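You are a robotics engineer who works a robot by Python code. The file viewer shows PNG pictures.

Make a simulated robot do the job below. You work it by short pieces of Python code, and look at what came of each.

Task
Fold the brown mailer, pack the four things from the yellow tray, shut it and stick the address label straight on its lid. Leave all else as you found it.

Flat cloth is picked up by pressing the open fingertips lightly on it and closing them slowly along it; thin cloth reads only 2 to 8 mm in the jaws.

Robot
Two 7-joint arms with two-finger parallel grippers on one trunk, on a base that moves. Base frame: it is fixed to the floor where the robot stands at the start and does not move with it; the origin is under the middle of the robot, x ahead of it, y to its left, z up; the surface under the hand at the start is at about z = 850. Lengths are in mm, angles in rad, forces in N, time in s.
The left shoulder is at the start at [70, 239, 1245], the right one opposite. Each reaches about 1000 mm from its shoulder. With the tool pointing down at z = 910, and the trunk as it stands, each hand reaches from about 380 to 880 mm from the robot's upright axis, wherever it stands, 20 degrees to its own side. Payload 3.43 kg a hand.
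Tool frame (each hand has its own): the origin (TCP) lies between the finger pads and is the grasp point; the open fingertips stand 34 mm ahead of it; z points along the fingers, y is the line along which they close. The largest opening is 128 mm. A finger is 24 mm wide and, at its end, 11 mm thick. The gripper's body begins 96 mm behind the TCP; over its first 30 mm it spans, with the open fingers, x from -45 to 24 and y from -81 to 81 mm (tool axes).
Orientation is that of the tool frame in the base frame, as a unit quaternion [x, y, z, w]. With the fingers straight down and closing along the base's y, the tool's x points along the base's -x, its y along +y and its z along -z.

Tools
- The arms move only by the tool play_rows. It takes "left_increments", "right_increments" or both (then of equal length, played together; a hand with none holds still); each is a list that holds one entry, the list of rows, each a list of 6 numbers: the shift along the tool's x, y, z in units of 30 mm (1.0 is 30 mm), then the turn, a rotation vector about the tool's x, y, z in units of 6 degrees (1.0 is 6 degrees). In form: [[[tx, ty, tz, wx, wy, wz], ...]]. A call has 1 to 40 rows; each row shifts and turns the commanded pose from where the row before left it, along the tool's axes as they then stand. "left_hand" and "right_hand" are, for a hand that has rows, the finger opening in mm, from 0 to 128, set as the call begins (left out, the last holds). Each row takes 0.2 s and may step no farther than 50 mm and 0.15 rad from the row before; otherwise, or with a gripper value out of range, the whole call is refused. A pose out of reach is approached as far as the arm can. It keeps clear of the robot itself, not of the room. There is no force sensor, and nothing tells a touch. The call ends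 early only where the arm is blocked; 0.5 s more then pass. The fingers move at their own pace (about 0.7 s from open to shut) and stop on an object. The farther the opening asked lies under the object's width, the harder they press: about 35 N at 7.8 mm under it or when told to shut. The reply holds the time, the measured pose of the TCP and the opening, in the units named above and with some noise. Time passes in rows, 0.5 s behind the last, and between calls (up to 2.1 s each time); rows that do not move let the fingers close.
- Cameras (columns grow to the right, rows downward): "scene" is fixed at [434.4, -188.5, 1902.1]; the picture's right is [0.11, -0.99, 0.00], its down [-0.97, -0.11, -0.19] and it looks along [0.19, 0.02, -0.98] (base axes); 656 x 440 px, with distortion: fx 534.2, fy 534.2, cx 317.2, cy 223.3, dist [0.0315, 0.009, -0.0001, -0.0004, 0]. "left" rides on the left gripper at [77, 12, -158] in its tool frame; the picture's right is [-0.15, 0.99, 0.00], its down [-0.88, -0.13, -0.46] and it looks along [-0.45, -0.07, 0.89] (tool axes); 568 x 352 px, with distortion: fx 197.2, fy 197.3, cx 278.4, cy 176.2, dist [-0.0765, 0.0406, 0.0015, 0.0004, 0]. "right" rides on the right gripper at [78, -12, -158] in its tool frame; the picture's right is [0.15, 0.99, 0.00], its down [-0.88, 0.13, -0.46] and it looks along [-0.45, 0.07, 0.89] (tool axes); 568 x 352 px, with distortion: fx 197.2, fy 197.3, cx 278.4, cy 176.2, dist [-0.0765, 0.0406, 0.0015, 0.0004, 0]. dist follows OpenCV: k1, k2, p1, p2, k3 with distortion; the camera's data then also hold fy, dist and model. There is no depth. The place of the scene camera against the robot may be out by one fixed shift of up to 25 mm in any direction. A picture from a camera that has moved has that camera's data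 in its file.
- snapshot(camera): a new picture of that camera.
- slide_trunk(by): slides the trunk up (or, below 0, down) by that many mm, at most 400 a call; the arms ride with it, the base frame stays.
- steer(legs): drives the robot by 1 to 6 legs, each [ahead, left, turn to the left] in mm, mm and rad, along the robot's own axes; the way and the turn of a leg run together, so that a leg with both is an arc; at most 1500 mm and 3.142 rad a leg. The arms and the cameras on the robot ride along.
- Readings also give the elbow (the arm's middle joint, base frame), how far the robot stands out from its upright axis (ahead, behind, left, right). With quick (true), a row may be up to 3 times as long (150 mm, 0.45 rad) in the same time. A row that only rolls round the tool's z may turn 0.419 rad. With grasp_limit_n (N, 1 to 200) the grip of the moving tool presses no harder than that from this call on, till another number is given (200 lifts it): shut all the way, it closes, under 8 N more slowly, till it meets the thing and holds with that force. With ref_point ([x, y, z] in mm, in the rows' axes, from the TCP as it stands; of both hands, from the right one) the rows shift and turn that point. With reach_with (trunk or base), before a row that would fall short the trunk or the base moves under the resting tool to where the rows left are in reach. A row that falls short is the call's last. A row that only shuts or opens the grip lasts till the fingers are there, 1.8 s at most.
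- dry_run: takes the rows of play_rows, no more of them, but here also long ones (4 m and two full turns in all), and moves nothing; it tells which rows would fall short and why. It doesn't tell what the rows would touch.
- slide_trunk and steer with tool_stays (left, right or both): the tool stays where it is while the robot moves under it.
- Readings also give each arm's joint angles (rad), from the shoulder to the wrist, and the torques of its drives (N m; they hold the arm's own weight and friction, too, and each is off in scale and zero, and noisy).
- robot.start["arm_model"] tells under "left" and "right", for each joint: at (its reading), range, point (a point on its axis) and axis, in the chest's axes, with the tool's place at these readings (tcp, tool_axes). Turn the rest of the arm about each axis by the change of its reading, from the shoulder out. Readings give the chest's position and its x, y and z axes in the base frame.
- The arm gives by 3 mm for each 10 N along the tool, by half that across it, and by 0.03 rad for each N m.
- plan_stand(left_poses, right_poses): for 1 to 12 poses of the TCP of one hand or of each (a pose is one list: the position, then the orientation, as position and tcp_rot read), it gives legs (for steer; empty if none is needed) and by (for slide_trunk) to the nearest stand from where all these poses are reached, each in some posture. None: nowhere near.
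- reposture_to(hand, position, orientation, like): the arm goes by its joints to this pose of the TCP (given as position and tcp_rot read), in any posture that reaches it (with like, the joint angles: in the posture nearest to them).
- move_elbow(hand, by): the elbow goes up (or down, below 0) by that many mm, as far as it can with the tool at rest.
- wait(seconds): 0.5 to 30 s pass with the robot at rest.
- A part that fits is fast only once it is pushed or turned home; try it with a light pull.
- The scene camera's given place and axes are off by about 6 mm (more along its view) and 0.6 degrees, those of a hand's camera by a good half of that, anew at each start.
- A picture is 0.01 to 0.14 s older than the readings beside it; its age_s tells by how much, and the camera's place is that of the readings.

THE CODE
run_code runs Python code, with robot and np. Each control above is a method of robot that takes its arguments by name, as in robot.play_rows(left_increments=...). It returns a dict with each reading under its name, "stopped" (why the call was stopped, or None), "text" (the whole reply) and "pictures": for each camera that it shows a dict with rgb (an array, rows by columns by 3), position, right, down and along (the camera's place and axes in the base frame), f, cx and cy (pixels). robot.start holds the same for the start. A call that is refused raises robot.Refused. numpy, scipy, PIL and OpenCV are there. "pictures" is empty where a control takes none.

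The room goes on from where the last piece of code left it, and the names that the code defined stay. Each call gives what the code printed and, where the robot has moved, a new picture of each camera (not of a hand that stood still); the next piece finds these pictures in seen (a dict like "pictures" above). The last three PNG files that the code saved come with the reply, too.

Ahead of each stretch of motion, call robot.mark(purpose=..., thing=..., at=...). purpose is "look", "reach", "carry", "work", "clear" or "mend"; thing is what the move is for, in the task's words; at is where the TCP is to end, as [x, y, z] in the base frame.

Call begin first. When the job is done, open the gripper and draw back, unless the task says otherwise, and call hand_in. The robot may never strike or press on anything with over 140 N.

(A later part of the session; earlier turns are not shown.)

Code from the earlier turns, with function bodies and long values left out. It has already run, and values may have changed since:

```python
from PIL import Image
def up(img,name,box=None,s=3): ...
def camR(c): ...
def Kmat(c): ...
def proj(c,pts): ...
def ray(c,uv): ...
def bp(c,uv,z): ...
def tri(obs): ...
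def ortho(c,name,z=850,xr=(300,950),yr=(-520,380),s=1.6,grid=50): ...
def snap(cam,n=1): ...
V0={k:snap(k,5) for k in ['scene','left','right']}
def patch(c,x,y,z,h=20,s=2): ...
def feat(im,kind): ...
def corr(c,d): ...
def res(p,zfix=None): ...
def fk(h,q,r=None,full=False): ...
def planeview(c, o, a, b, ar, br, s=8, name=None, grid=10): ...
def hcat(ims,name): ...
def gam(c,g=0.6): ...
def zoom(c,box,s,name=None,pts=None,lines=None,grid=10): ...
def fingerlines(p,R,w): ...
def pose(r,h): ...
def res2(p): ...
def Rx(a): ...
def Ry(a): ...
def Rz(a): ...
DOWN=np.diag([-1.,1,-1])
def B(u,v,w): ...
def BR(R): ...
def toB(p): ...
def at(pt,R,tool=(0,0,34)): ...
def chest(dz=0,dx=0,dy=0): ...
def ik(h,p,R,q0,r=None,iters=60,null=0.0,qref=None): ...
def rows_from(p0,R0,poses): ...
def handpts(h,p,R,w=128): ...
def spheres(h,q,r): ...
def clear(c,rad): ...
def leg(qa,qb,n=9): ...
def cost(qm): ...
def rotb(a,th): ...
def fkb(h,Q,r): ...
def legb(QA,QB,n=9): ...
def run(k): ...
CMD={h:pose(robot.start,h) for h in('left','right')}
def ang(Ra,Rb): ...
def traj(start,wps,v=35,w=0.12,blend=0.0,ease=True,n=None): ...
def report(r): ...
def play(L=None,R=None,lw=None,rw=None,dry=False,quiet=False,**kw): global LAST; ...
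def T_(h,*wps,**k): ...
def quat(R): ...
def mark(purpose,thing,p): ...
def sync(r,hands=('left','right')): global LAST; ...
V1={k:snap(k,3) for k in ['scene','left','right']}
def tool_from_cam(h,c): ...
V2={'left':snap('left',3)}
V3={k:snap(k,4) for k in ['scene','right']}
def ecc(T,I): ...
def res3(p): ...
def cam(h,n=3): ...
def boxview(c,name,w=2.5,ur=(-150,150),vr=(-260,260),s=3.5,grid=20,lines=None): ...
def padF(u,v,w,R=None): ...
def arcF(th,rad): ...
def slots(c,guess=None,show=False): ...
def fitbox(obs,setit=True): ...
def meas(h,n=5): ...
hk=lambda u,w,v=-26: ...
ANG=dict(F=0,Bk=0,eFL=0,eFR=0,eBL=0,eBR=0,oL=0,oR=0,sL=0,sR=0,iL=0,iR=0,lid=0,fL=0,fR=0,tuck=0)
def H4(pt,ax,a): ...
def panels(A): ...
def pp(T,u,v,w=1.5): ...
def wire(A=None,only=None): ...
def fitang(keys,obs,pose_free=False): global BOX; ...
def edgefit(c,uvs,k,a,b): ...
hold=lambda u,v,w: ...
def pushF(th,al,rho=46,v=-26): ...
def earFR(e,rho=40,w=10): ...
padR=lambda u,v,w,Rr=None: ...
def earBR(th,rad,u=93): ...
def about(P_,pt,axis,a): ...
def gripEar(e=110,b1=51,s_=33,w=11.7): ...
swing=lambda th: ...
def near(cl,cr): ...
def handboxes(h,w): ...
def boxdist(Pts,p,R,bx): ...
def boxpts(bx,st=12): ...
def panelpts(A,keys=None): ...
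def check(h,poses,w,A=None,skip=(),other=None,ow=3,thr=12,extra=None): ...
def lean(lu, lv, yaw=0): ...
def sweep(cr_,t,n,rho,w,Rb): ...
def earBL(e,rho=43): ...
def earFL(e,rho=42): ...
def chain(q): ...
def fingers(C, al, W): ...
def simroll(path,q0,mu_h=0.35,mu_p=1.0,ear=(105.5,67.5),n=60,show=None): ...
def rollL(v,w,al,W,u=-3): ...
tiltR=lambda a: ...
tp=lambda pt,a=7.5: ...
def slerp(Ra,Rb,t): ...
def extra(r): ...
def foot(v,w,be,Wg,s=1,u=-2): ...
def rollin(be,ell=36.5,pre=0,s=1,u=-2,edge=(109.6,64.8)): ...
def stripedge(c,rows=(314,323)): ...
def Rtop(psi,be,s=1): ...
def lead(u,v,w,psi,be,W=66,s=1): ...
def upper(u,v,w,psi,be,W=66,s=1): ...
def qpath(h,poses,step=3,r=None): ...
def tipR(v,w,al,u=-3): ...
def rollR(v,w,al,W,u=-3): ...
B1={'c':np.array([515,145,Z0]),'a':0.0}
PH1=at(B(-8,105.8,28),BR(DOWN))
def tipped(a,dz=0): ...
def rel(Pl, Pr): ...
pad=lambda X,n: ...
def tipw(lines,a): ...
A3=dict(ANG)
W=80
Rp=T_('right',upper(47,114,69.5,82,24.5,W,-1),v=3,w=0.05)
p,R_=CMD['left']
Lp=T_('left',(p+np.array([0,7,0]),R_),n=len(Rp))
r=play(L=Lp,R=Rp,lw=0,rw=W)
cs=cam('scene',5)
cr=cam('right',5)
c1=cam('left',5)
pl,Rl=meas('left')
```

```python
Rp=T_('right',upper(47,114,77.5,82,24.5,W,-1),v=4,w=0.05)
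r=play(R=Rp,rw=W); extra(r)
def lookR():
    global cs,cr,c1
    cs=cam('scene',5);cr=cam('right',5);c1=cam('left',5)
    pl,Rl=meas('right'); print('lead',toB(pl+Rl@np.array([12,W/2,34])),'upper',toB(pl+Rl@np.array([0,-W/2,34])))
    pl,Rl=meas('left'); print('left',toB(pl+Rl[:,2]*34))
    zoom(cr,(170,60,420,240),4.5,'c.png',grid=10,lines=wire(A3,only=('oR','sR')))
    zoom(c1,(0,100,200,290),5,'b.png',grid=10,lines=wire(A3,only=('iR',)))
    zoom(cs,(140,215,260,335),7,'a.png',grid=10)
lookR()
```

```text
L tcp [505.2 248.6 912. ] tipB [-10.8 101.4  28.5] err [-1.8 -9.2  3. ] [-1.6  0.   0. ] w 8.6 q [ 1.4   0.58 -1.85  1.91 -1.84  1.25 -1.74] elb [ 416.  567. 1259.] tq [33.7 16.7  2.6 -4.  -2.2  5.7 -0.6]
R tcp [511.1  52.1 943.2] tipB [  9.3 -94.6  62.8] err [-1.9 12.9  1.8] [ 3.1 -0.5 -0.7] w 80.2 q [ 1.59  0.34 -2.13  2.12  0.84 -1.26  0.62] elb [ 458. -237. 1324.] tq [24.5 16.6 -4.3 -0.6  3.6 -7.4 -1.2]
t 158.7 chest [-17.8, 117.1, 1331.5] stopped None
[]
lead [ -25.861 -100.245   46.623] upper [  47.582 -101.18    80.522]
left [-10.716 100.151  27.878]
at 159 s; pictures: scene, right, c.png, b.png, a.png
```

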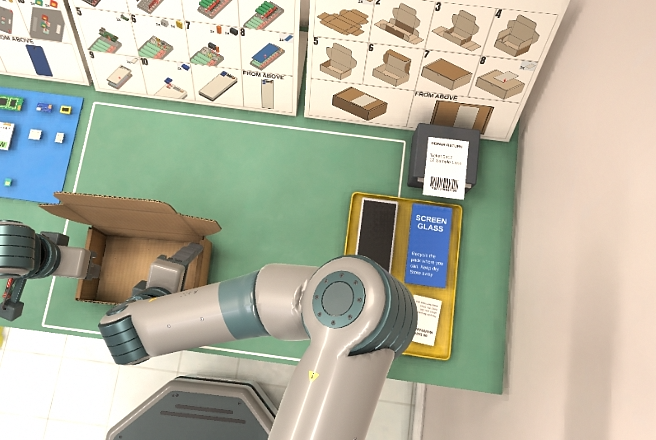

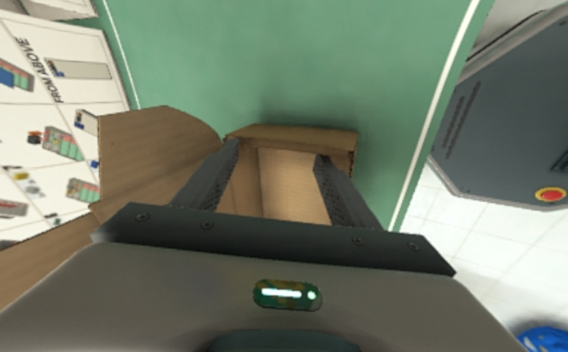

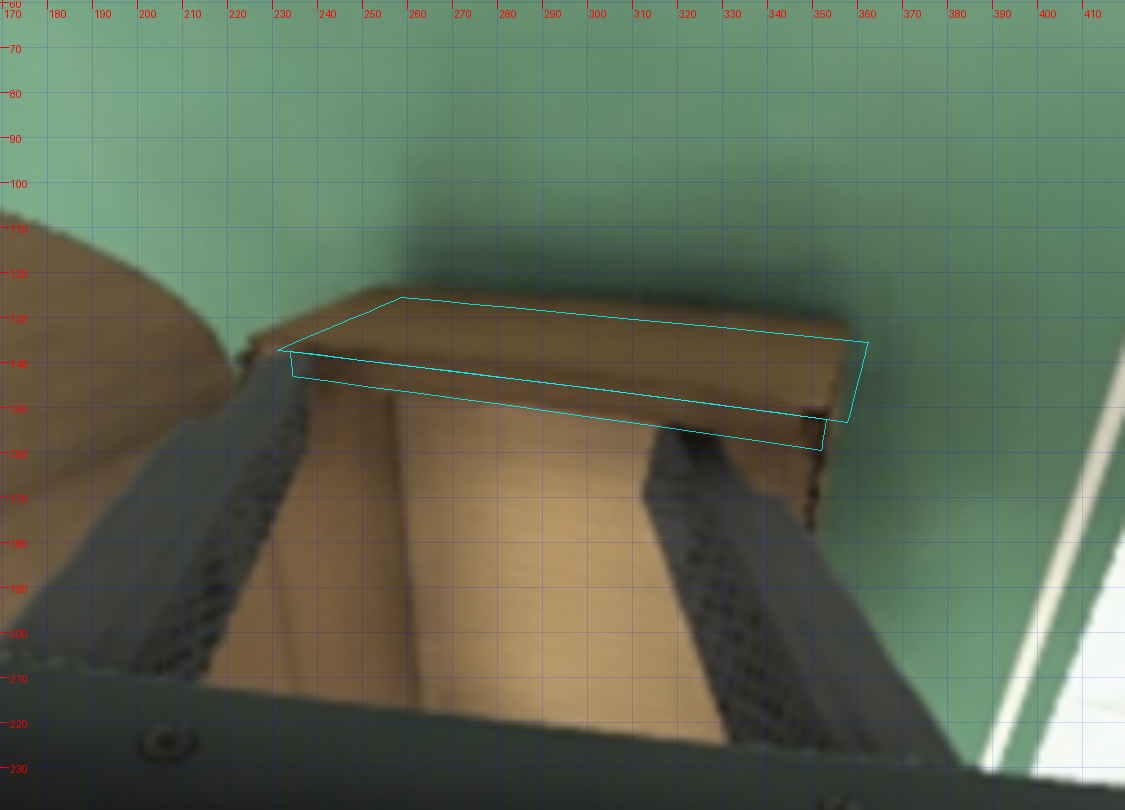

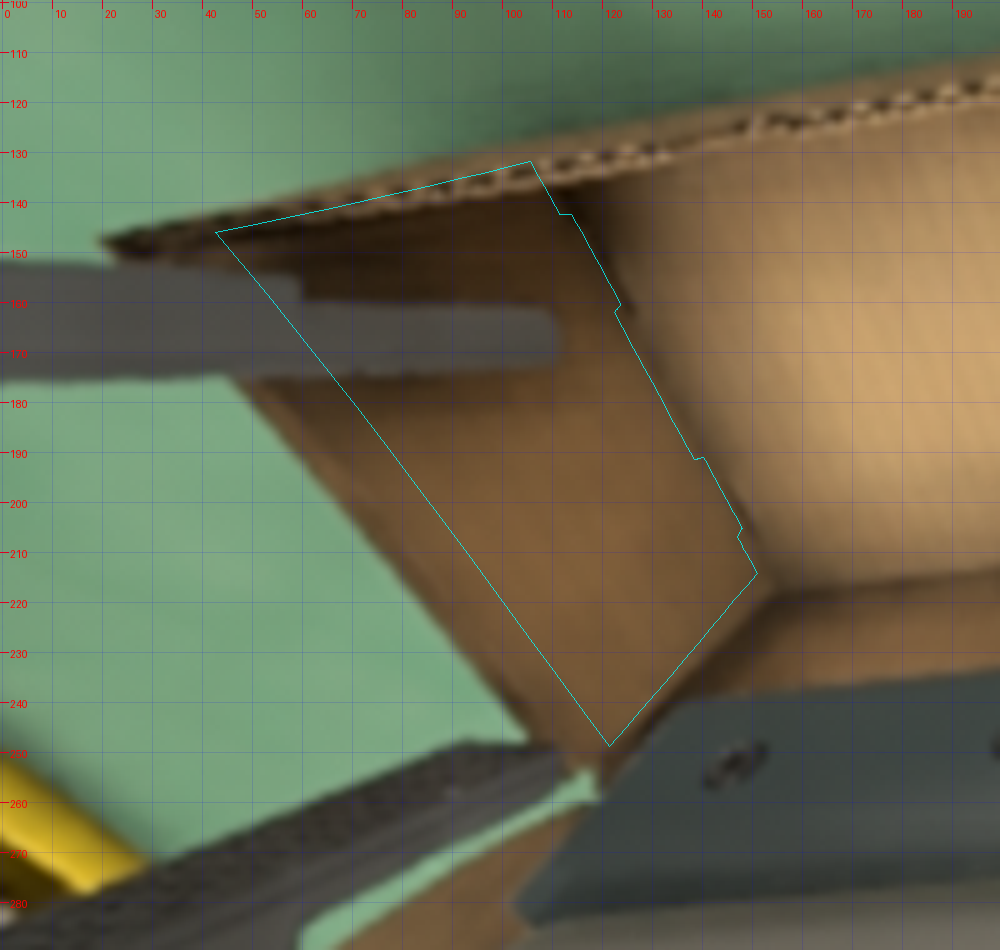

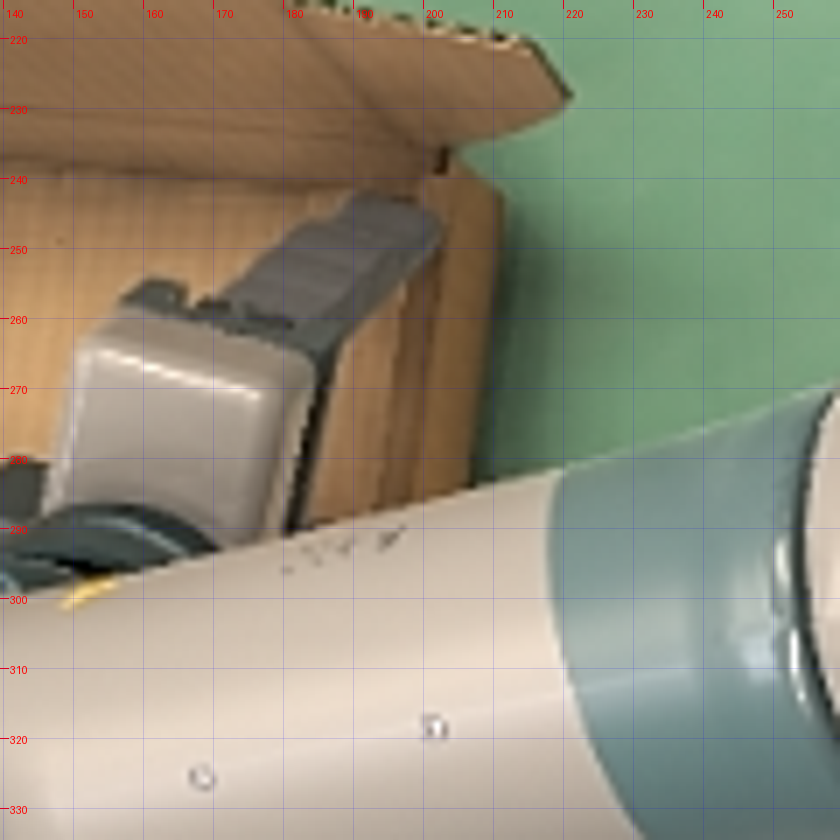

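```python
c1=cam('left',20); cr=cam('right',12)
g=gam(c1,0.6)
zoom(g,(90,125,180,235),10,'b.png',grid=10)
zoom(gam(cr,0.6),(210,115,370,185),8,'c.png',grid=10)
pl,Rl=meas('left')
# box pose carried with the left hand
Q=Rl@PH1[1].T; 
def Bh(u,v,w): return pl+Q@(B1['c']+np.array([u,v,w])-PH1[0])
for v in (-101.5,-95,-90,-85): print(v,[proj(c1,Bh(u,v,3))[0].round(1) for u in (-47,-23,23,47,61)])
for v,w in((-110,65),(-108.7,66.3),(-102,66.3),(-102,68.5),(-100.7,65)): print(v,w,[proj(c1,Bh(u,v,w))[0].round(1) for u in (-64,-30,30)])
zoom(g,(10,135,130,265),8,'a.png',grid=10)
```

```text
-101.5 [array([103.1, 143.2]), array([113.8, 161.7]), array([131.7, 193.1]), array([140. , 207.6]), array([144.5, 215.5])]
-95 [array([108.1, 142.4]), array([118.6, 161. ]), array([136.1, 192.5]), array([144.2, 207. ]), array([148.7, 215. ])]
-90 [array([112. , 141.7]), array([122.3, 160.4]), array([139.5, 192. ]), array([147.5, 206.6]), array([151.9, 214.6])]
-85 [array([115.9, 141.1]), array([126. , 159.8]), array([142.9, 191.5]), array([150.8, 206.2]), array([155.1, 214.2])]
-110 65 [array([ 14.2, 146.9]), array([ 47.9, 182.4]), array([ 88.7, 230.6])]
-108.7 66.3 [array([ 13.7, 147.1]), array([ 47.7, 182.9]), array([ 88.7, 231.4])]
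-102 66.3 [array([ 22.8, 146.2]), array([ 55.1, 181.9]), array([ 94.6, 230.6])]
-102 68.5 [array([ 18.9, 147. ]), array([ 52.3, 183.1]), array([ 92.8, 232.1])]
-100.7 65 [array([ 26.7, 145.5]), array([ 58.1, 181. ]), array([ 96.8, 229.6])]
at 159 s; pictures: b.png, c.png, a.png
```

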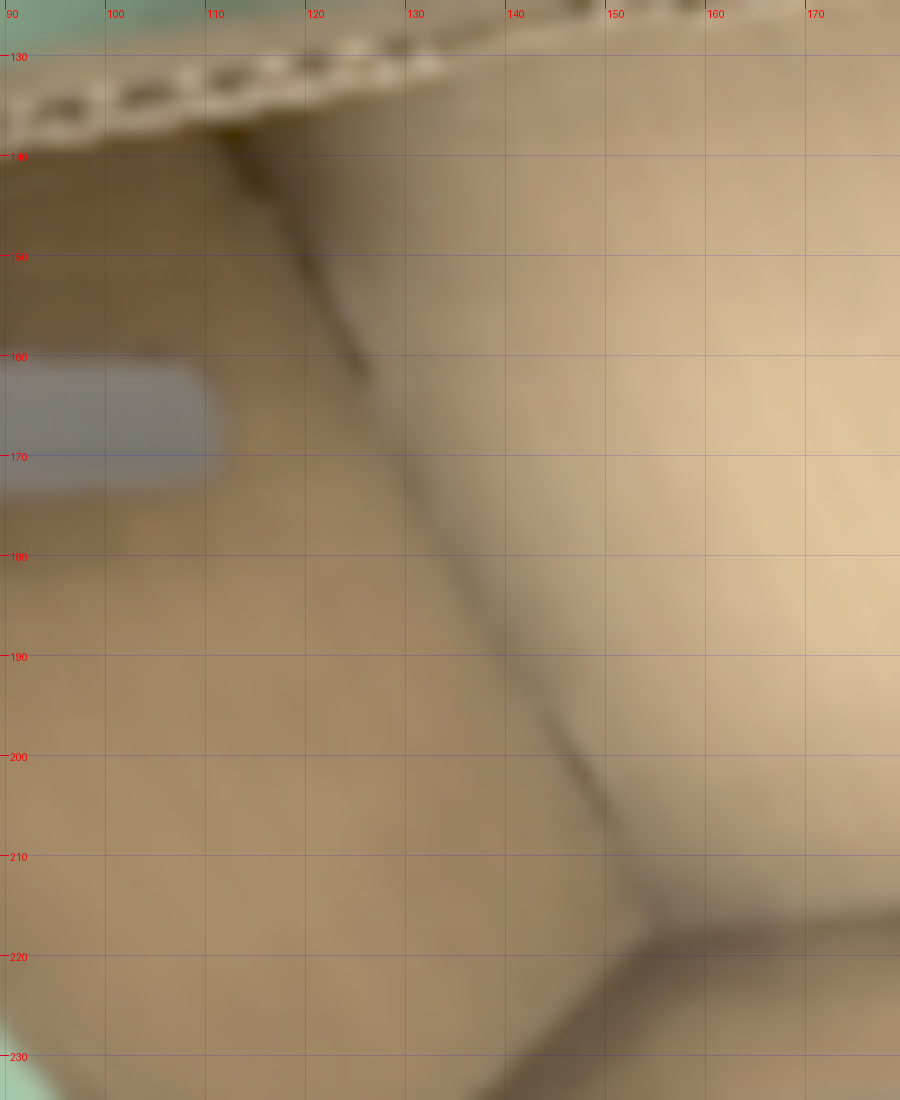

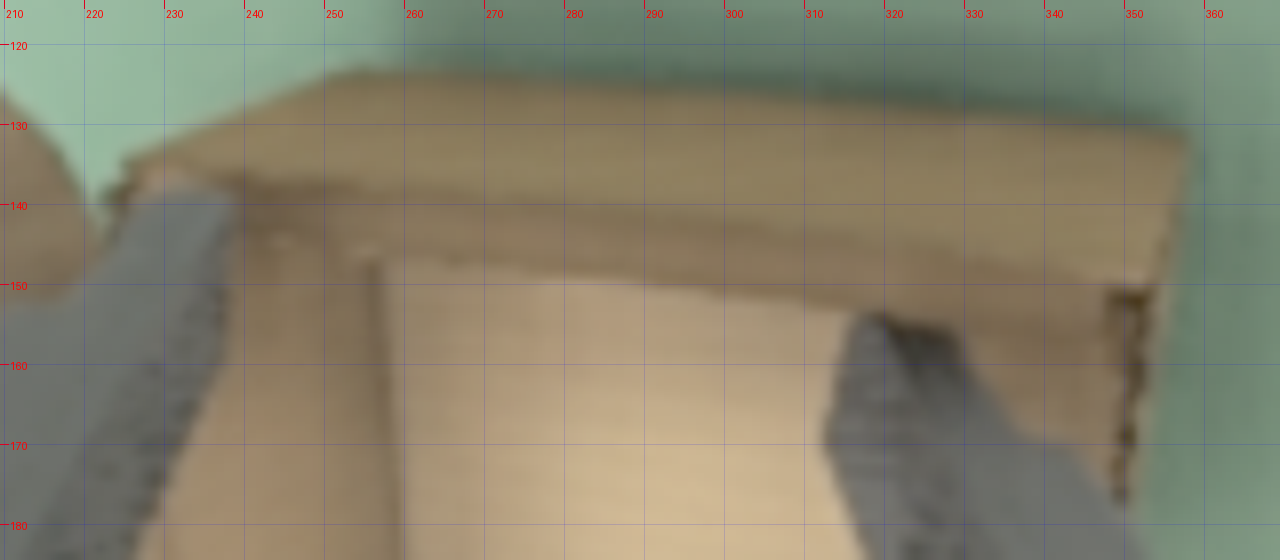

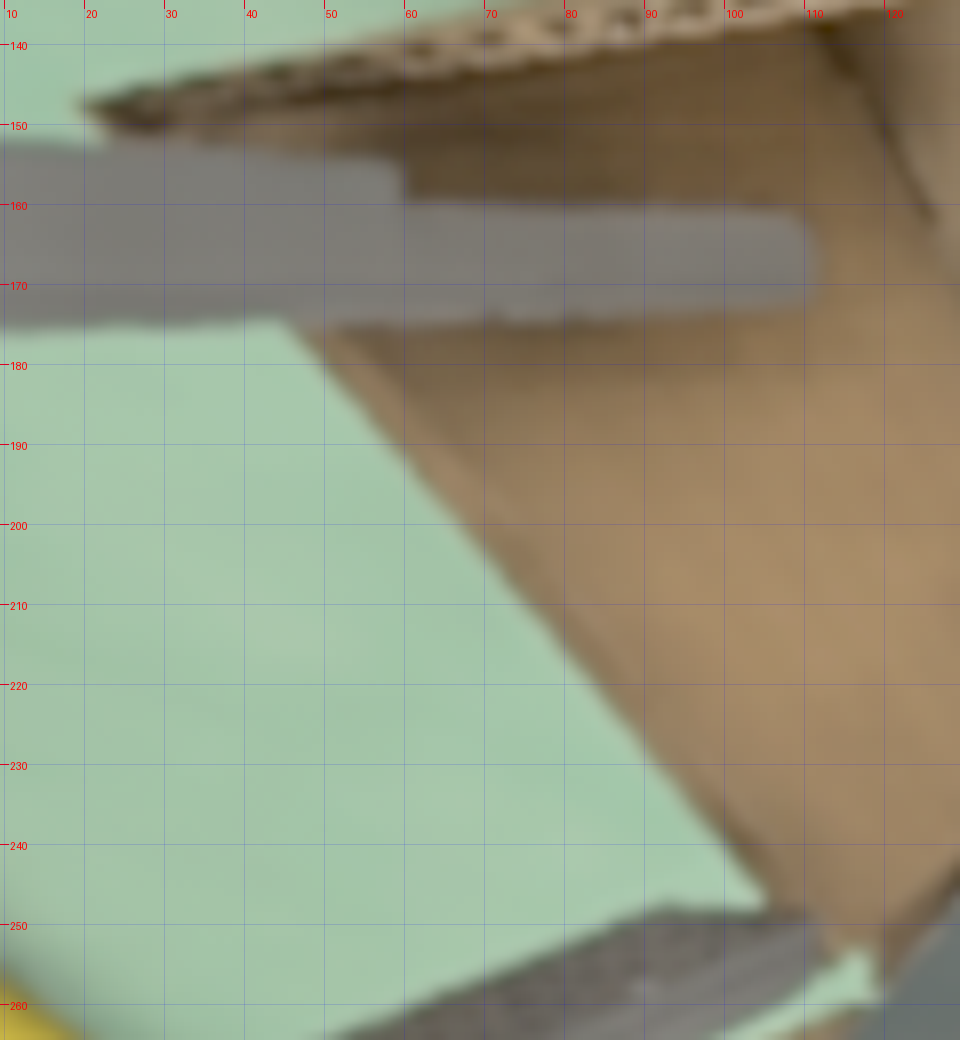

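```python
Ps=at(B(-3,-113,23.5),BR(lean(0,5)))
Rp=T_('right',(*lead(-26,91,45,76,24.5,W,-1),9),lead(-25,88,45,54,23.5,W,-1),lead(-21,80,34,30,14,W,-1),Ps,v=16,w=0.12,blend=0.7)
Lp=T_('left',tipped(0,-2.5),n=3)
print([round(np.linalg.norm(P_[0]-P_[1][:,2]*300-(Lp[-1][0]-Lp[-1][1][:,2]*300))) for P_ in Rp])
check('right',Rp[3:],W,A=A3,skip=('eFR','eBR','iR'),ow=9,thr=10,other=Lp[-1])
mark('mend','brown mailer: right side wall',Ps[0])
r=play(L=Lp,R=Rp,lw=0,rw=W); extra(r)
cs=cam('scene',3);cr=cam('right',5);c1=cam('left',5)
pl,Rl=meas('left'); print('left',toB(pl+Rl[:,2]*34))
zoom(cr,(170,60,420,240),4.5,'c.png',grid=10,lines=wire(A3,only=('oR','sR')))
zoom(c1,(0,100,200,290),5,'b.png',grid=10)
```

```text
[223, 212, 200, 187, 175, 162, 151, 144, 141, 142, 147, 155, 164, 175, 185, 189]
clear<10: {'tip-/oR': (9.5, 3), 'tip-/sR': (9.5, 3), 'wrist2/HAND': (11.5, 4)}
L tcp [506.5 252.2 912. ] tipB [ -9.6 105.9  28.5] err [-0.5  1.4  3. ] [-0.1  0.1  0. ] w 8.6 q [ 1.41  0.57 -1.85  1.92 -1.84  1.28 -1.74] elb [ 416.  560. 1254.] tq [30.6  1.7  7.4  1.2 -0.4 -0.1  0.1]
R tcp [512.   36.3 906.2] tipB [  -3.9 -112.9   22.8] err [-1.   0.1 -0.7] [-0.  -0.2  0. ] w 79.5 q [ 1.4   0.4  -1.86  1.82  1.31 -1.36  1.48] elb [ 446. -259. 1249.] tq [24.8  4.   8.1  2.4  0.2  0.  -0.1]
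t 163.1 chest [-19.8, 116.3, 1325.8] stopped None
[]
left [ -9.686 104.42   27.719]
at 163 s; pictures: scene, right, left, c.png, b.png
```

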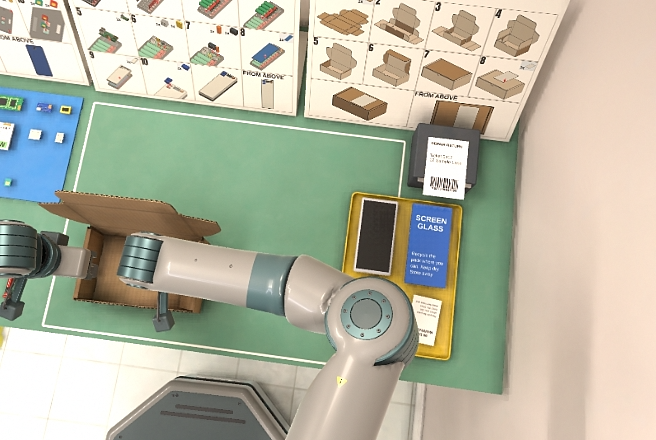

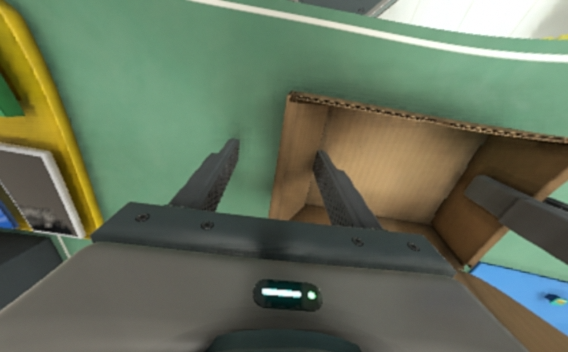

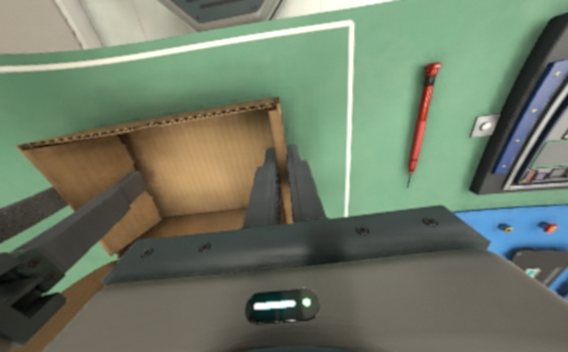

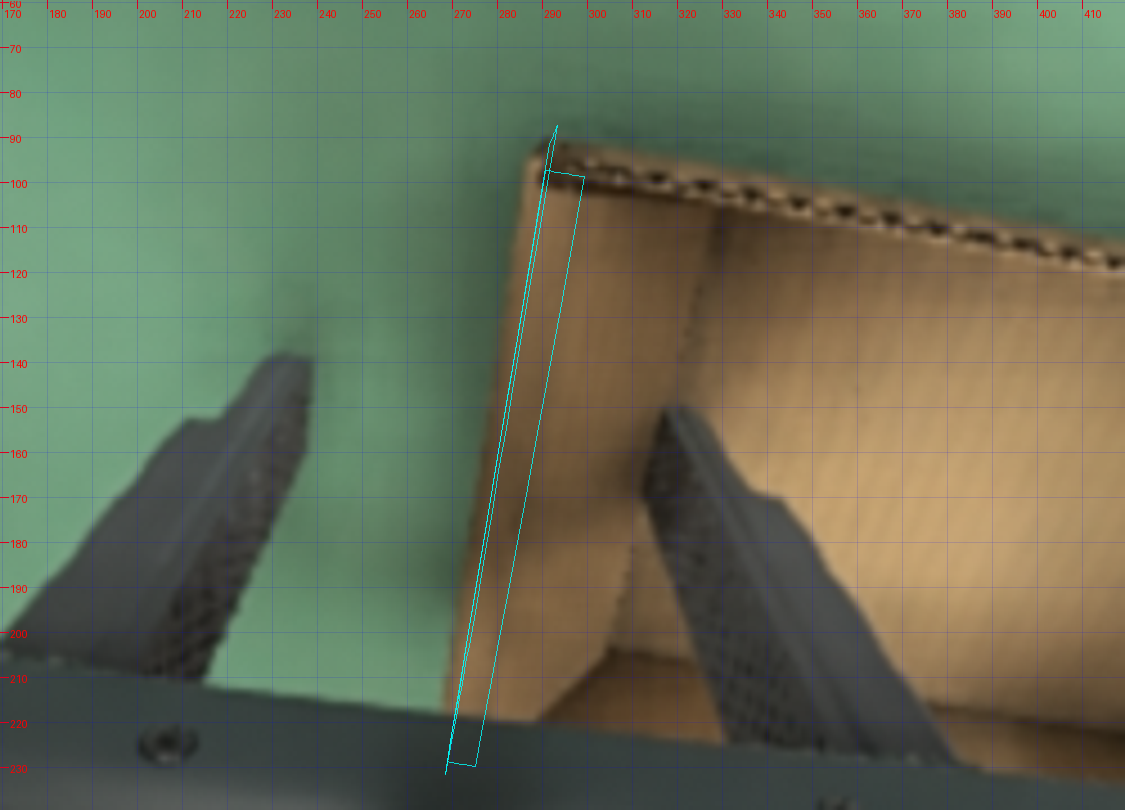

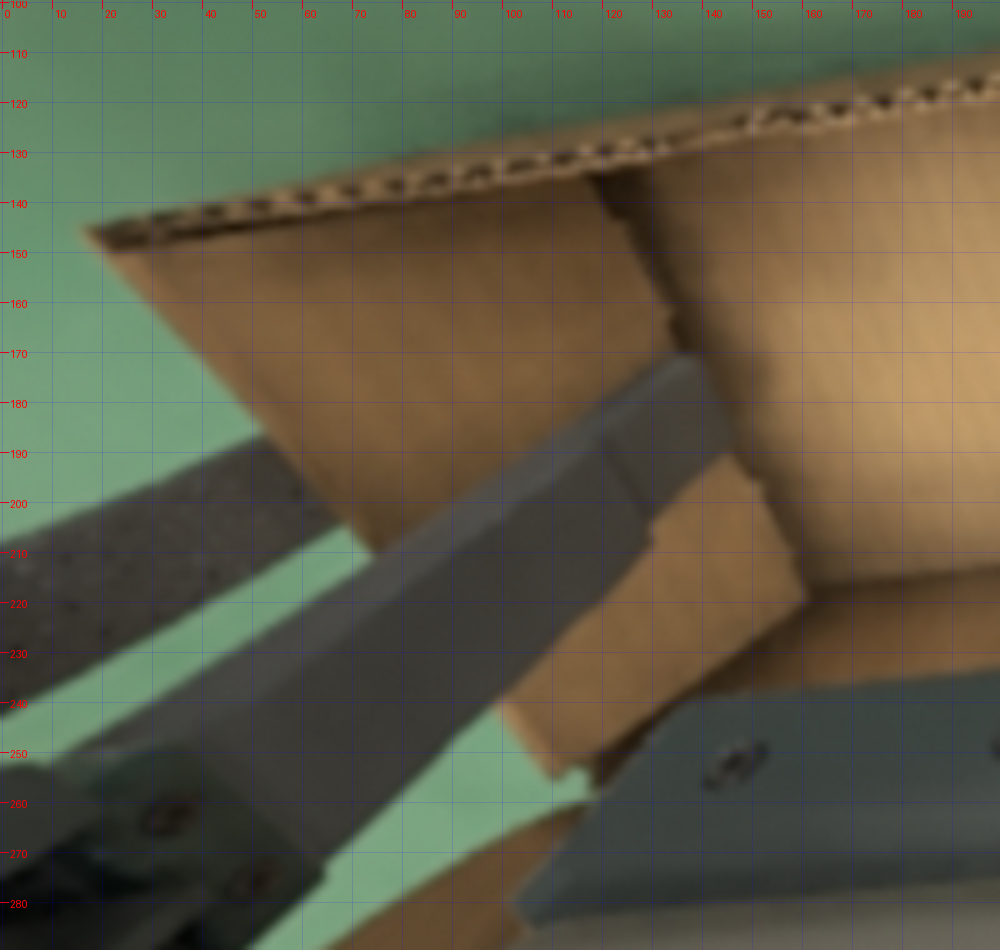

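```python
Pq=at(B(-3,-106,23),BR(DOWN))
Rp=T_('right',at(B(-3,-106.5,23),BR(lean(0,4))),Pq,v=4,w=0.025)
print(len(Rp))
mark('work','brown mailer: right inner wall tabs',Pq[0])
r=play(R=Rp+[Rp[-1]]*2,rw=0,grasp_limit_n=40); extra(r)
cs=cam('scene',3);cr=cam('right',5);c1=cam('left',12)
zoom(gam(c1,0.7),(0,120,180,270),6,'b.png',grid=10)
zoom(gam(cr,0.7),(230,70,340,230),5,'c.png',grid=10)
```

```text
6
L tcp [506.3 250.4 911.8] tipB [ -9.8 103.9  28.3] err [-0.7 -0.4  2.8] [-0.5  0.1 -0.1] w 8.6 q [ 1.4   0.57 -1.85  1.92 -1.84  1.27 -1.74] elb [ 418.  560. 1254.] tq [31.3  4.2  6.2  0.6 -0.1  1.2 -0.3]
R tcp [512.5  39.7 905.3] tipB [  -3.4 -106.7   21.8] err [-0.5 -0.5 -1.2] [-0.3 -0.2  0.1] w 8.4 q [ 1.38  0.44 -1.83  1.84  1.3  -1.3   1.46] elb [ 440. -277. 1244.] tq [25.3  5.7  8.3  1.8  0.2 -0.7 -0.1]
t 164.9 chest [-19.6, 115.9, 1325.7] stopped None
[]
at 165 s; pictures: scene, right, b.png, c.png
```

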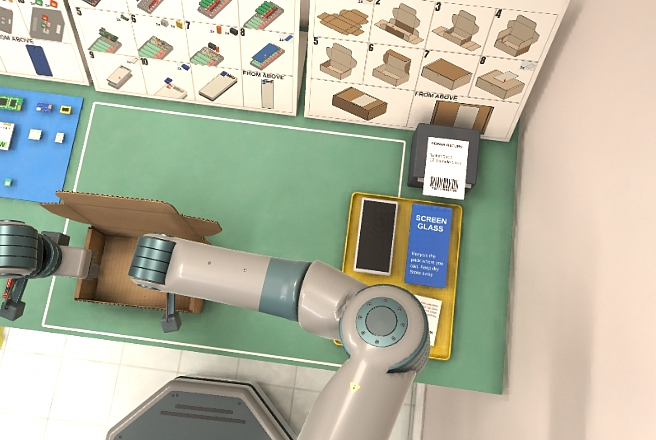

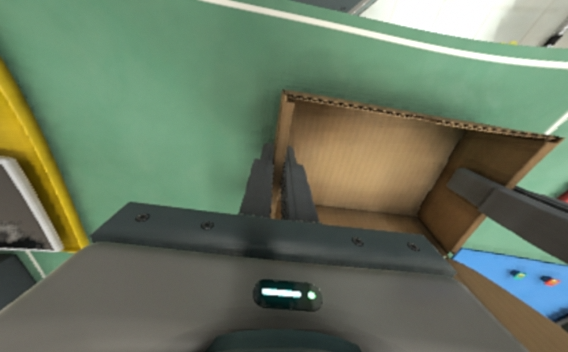

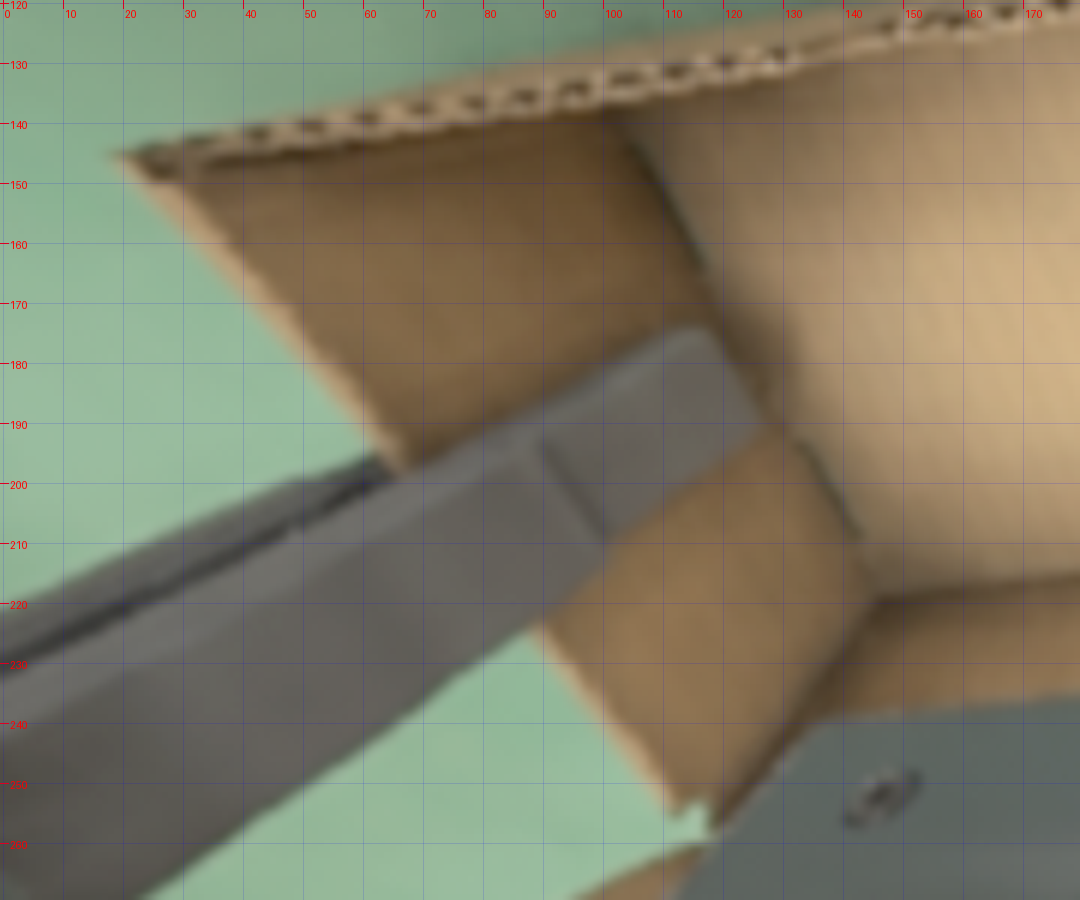

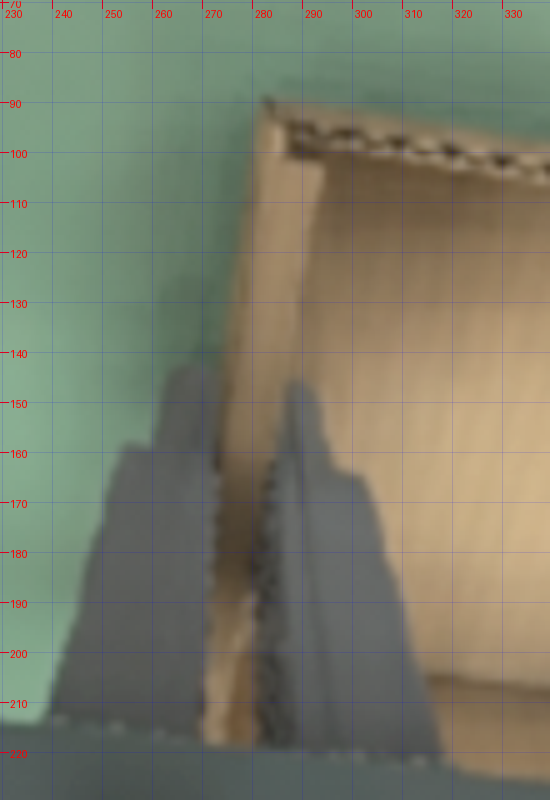

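```python
c0=c1
ell=64.8-22.5
Rp=T_('right',rollin(6,ell,2.5,-1,-3,(110.5,64.8)),rollin(14,ell,5,-1,-3,(110.5,64.8)),v=8,w=0.05)
r=play(R=Rp,rw=0); extra(r)
c1=cam('left',12)
hcat([zoom(gam(c0,0.7),(10,135,70,200),9,grid=10),zoom(gam(c1,0.7),(10,135,70,200),9,grid=10)],'a.png')
hcat([zoom(gam(c0,0.7),(90,130,150,225),9,grid=10),zoom(gam(c1,0.7),(90,130,150,225),9,grid=10)],'b.png')
```

```text
L tcp [506.1 250.8 911.8] tipB [-10.  104.5  28.3] err [-0.9 -0.   2.8] [-0.2  0.1  0.2] w 8.6 q [ 1.4   0.57 -1.85  1.91 -1.84  1.27 -1.74] elb [ 418.  560. 1254.] tq [31.9  2.8  6.5  0.9  0.2  0.7 -0.2]
R tcp [513.5  42.  902.9] tipB [  -2.3 -110.4   20. ] err [ 0.5 -1.2  4. ] [ 3.6 -0.3  0. ] w 15.8 q [ 1.4   0.32 -1.87  1.76  1.32 -1.44  1.51] elb [ 459. -228. 1246.] tq [21.4  2.4  4.6  0.4  0.  -1.1  0.1]
t 166.6 chest [-18.4, 115.2, 1325.6] stopped None
[]
at 167 s; pictures: scene, right, a.png, b.png
```

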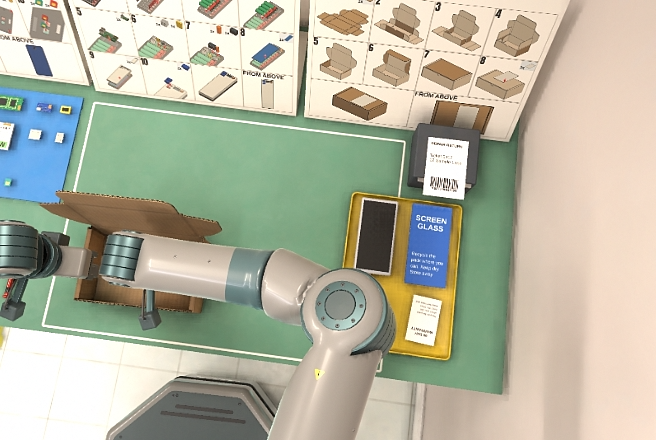

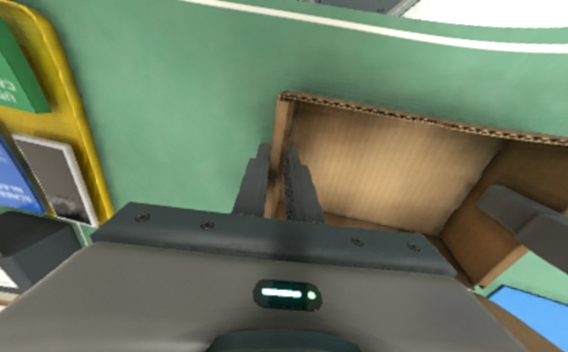

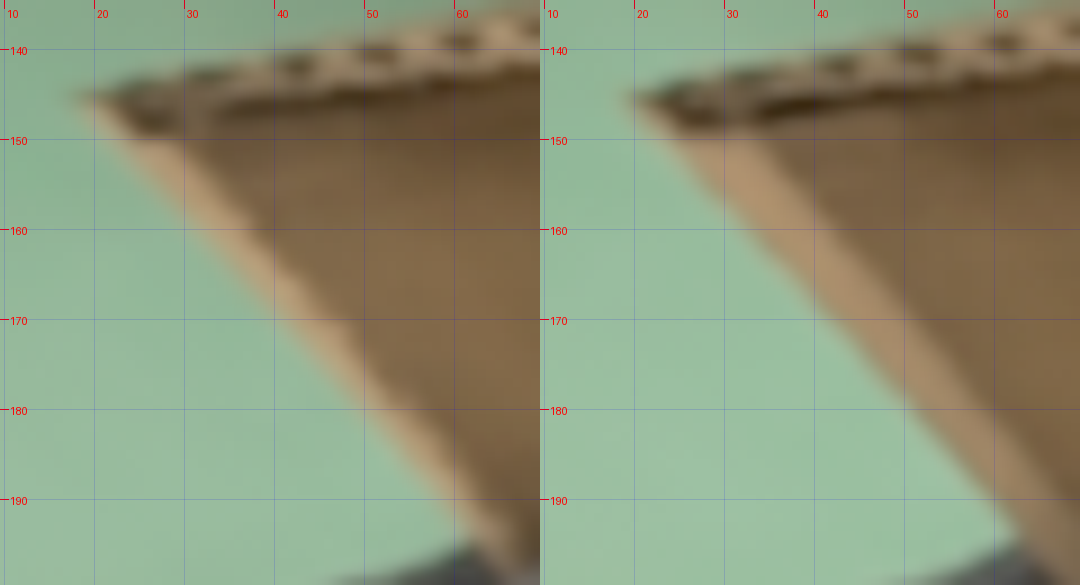

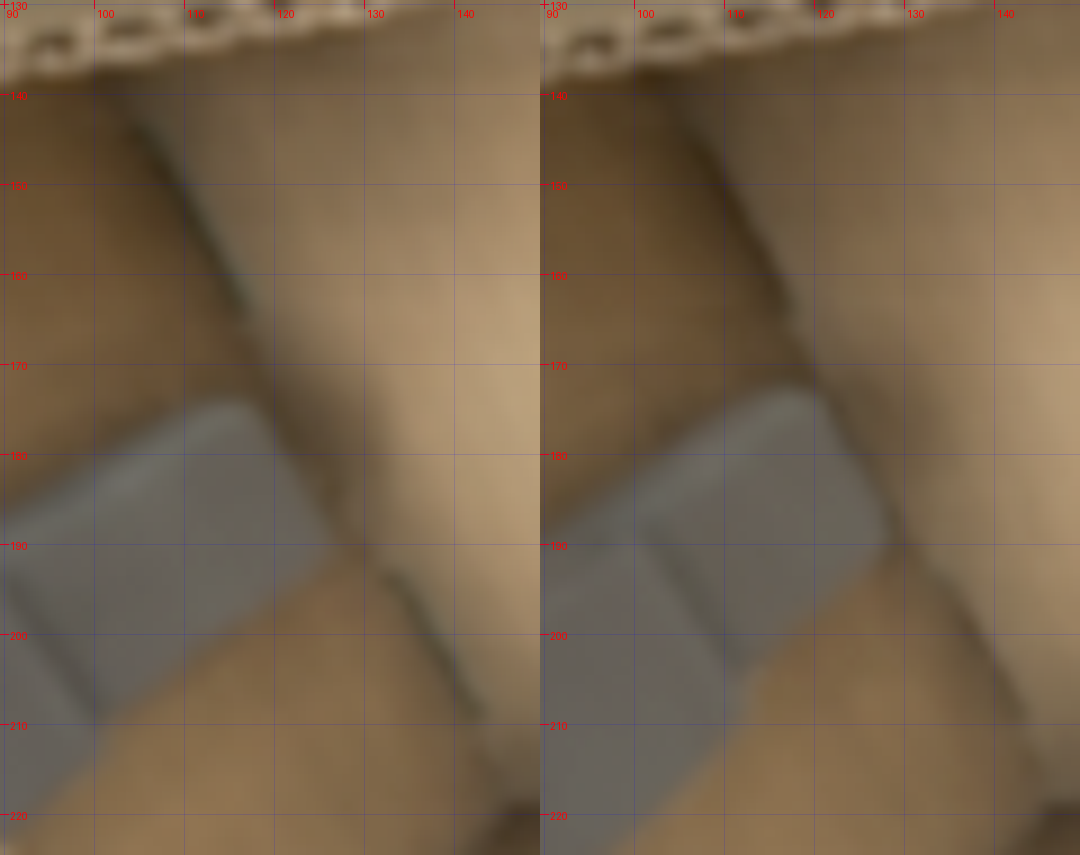

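```python
c0=c1
Po=at(B(-3,-104,27),BR(lean(0,5)))
mark('clear','brown mailer: right side wall',Po[0])
r=play(R=T_('right',Po,v=6,w=0.07),rw=40,grasp_limit_n=200); extra(r)
c1=cam('left',12); cr=cam('right',5)
hcat([zoom(gam(c0,0.7),(10,135,70,200),9,grid=10),zoom(gam(c1,0.7),(10,135,70,200),9,grid=10)],'a.png')
hcat([zoom(gam(c0,0.7),(90,130,150,225),9,grid=10),zoom(gam(c1,0.7),(90,130,150,225),9,grid=10)],'b.png')
zoom(gam(cr,0.7),(230,70,340,230),5,'c.png',grid=10)
```

```text
L tcp [505.3 252.1 912.3] tipB [-10.7 105.9  28.8] err [-1.7  1.3  3.3] [0. 0. 0.] w 8.6 q [ 1.4   0.57 -1.85  1.92 -1.84  1.27 -1.74] elb [ 416.  563. 1255.] tq [31.3  1.4  7.6  0.3  0.6  0.2 -0.3]
R tcp [512.4  43.1 908.3] tipB [  -3.3 -106.2   24.9] err [-0.6 -2.1 -2.1] [-0.3 -0.5  0.1] w 39.8 q [ 1.4   0.38 -1.85  1.81  1.31 -1.37  1.5 ] elb [ 447. -254. 1251.] tq [25.8  3.4  9.2  2.1  0.3  0.2 -0. ]
t 167.8 chest [-17.9, 117.2, 1327.1] stopped None
[]
at 168 s; pictures: scene, right, a.png, b.png, c.png
```

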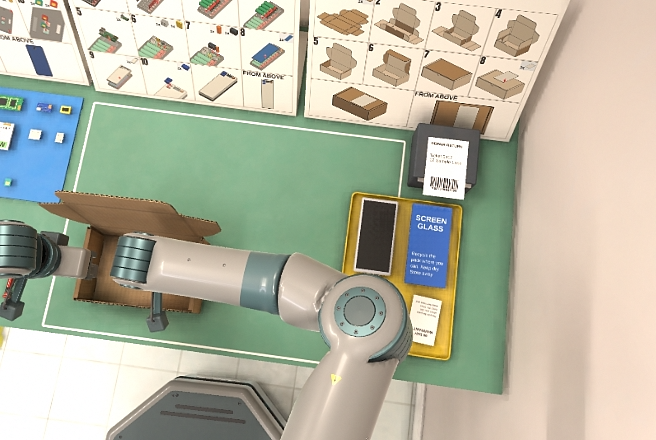

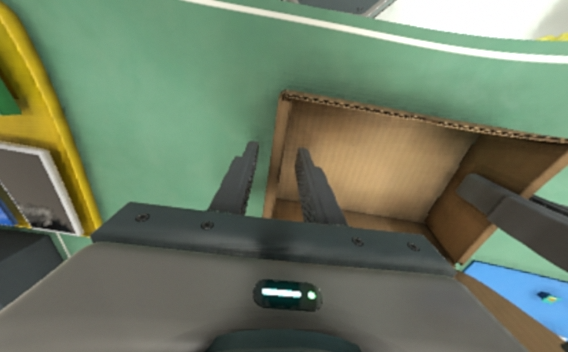

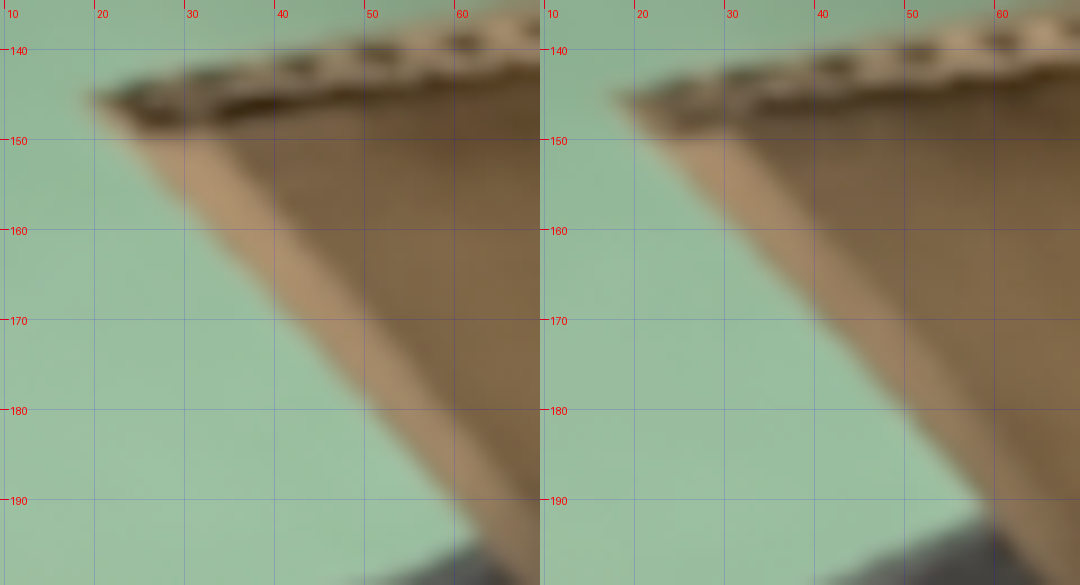

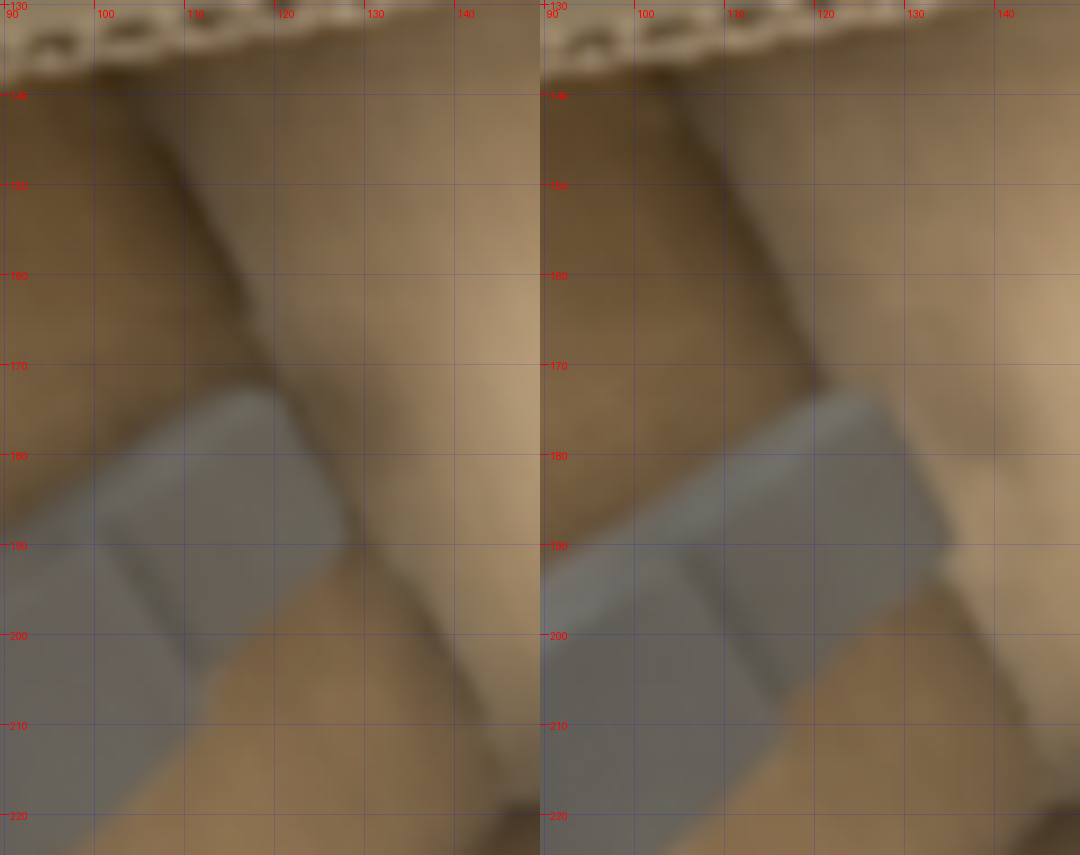

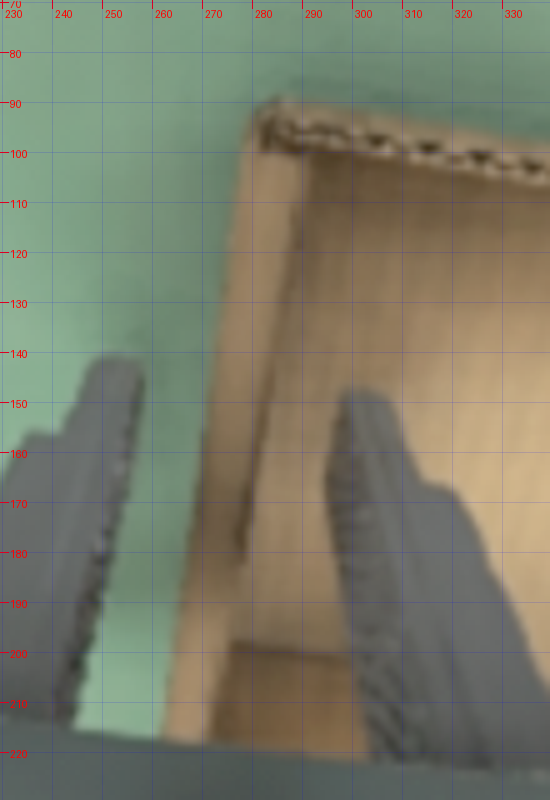

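```python
ANG.update(oR=90,sR=90,iR=90,eFR=90,eBR=90,F=89,Bk=84)
cs=cam('scene',12)
for n,V in (('V0',V0),('V1',V1),('V2',V2),('V3',V3)):
    print(n,type(V), {k:np.round(v['position']) for k,v in V.items()} if isinstance(V,dict) and 'rgb' not in V else np.round(V['position']))
zoom(cs,(325,115,490,370),4.2,'a.png',grid=10)
ims=[]
for V in (V0,V1,V2,V3):
    c=V['right'] if 'right' in V and isinstance(V['right'],dict) else None
    if c is not None: ims.append(Image.fromarray(c['rgb']))
o=Image.new('RGB',(568*2,352*2))
for i,im in enumerate(ims): o.paste(im,(568*(i%2),352*(i//2)))
o.save('b.png')
```

```text
V0 <class 'dict'> {'scene': array([ 434., -188., 1902.]), 'left': array([ 442.,   74., 1292.]), 'right': array([ 470., -455., 1256.])}
V1 <class 'dict'> {'scene': array([ 434., -188., 1902.]), 'left': array([ 442.,  186., 1382.]), 'right': array([ 471., -343., 1345.])}
V2 <class 'dict'> {'left': array([ 466.,  180., 1086.])}
V3 <class 'dict'> {'scene': array([ 434., -188., 1902.]), 'right': array([ 451., -131., 1156.])}
at 168 s; pictures: a.png, b.png
```

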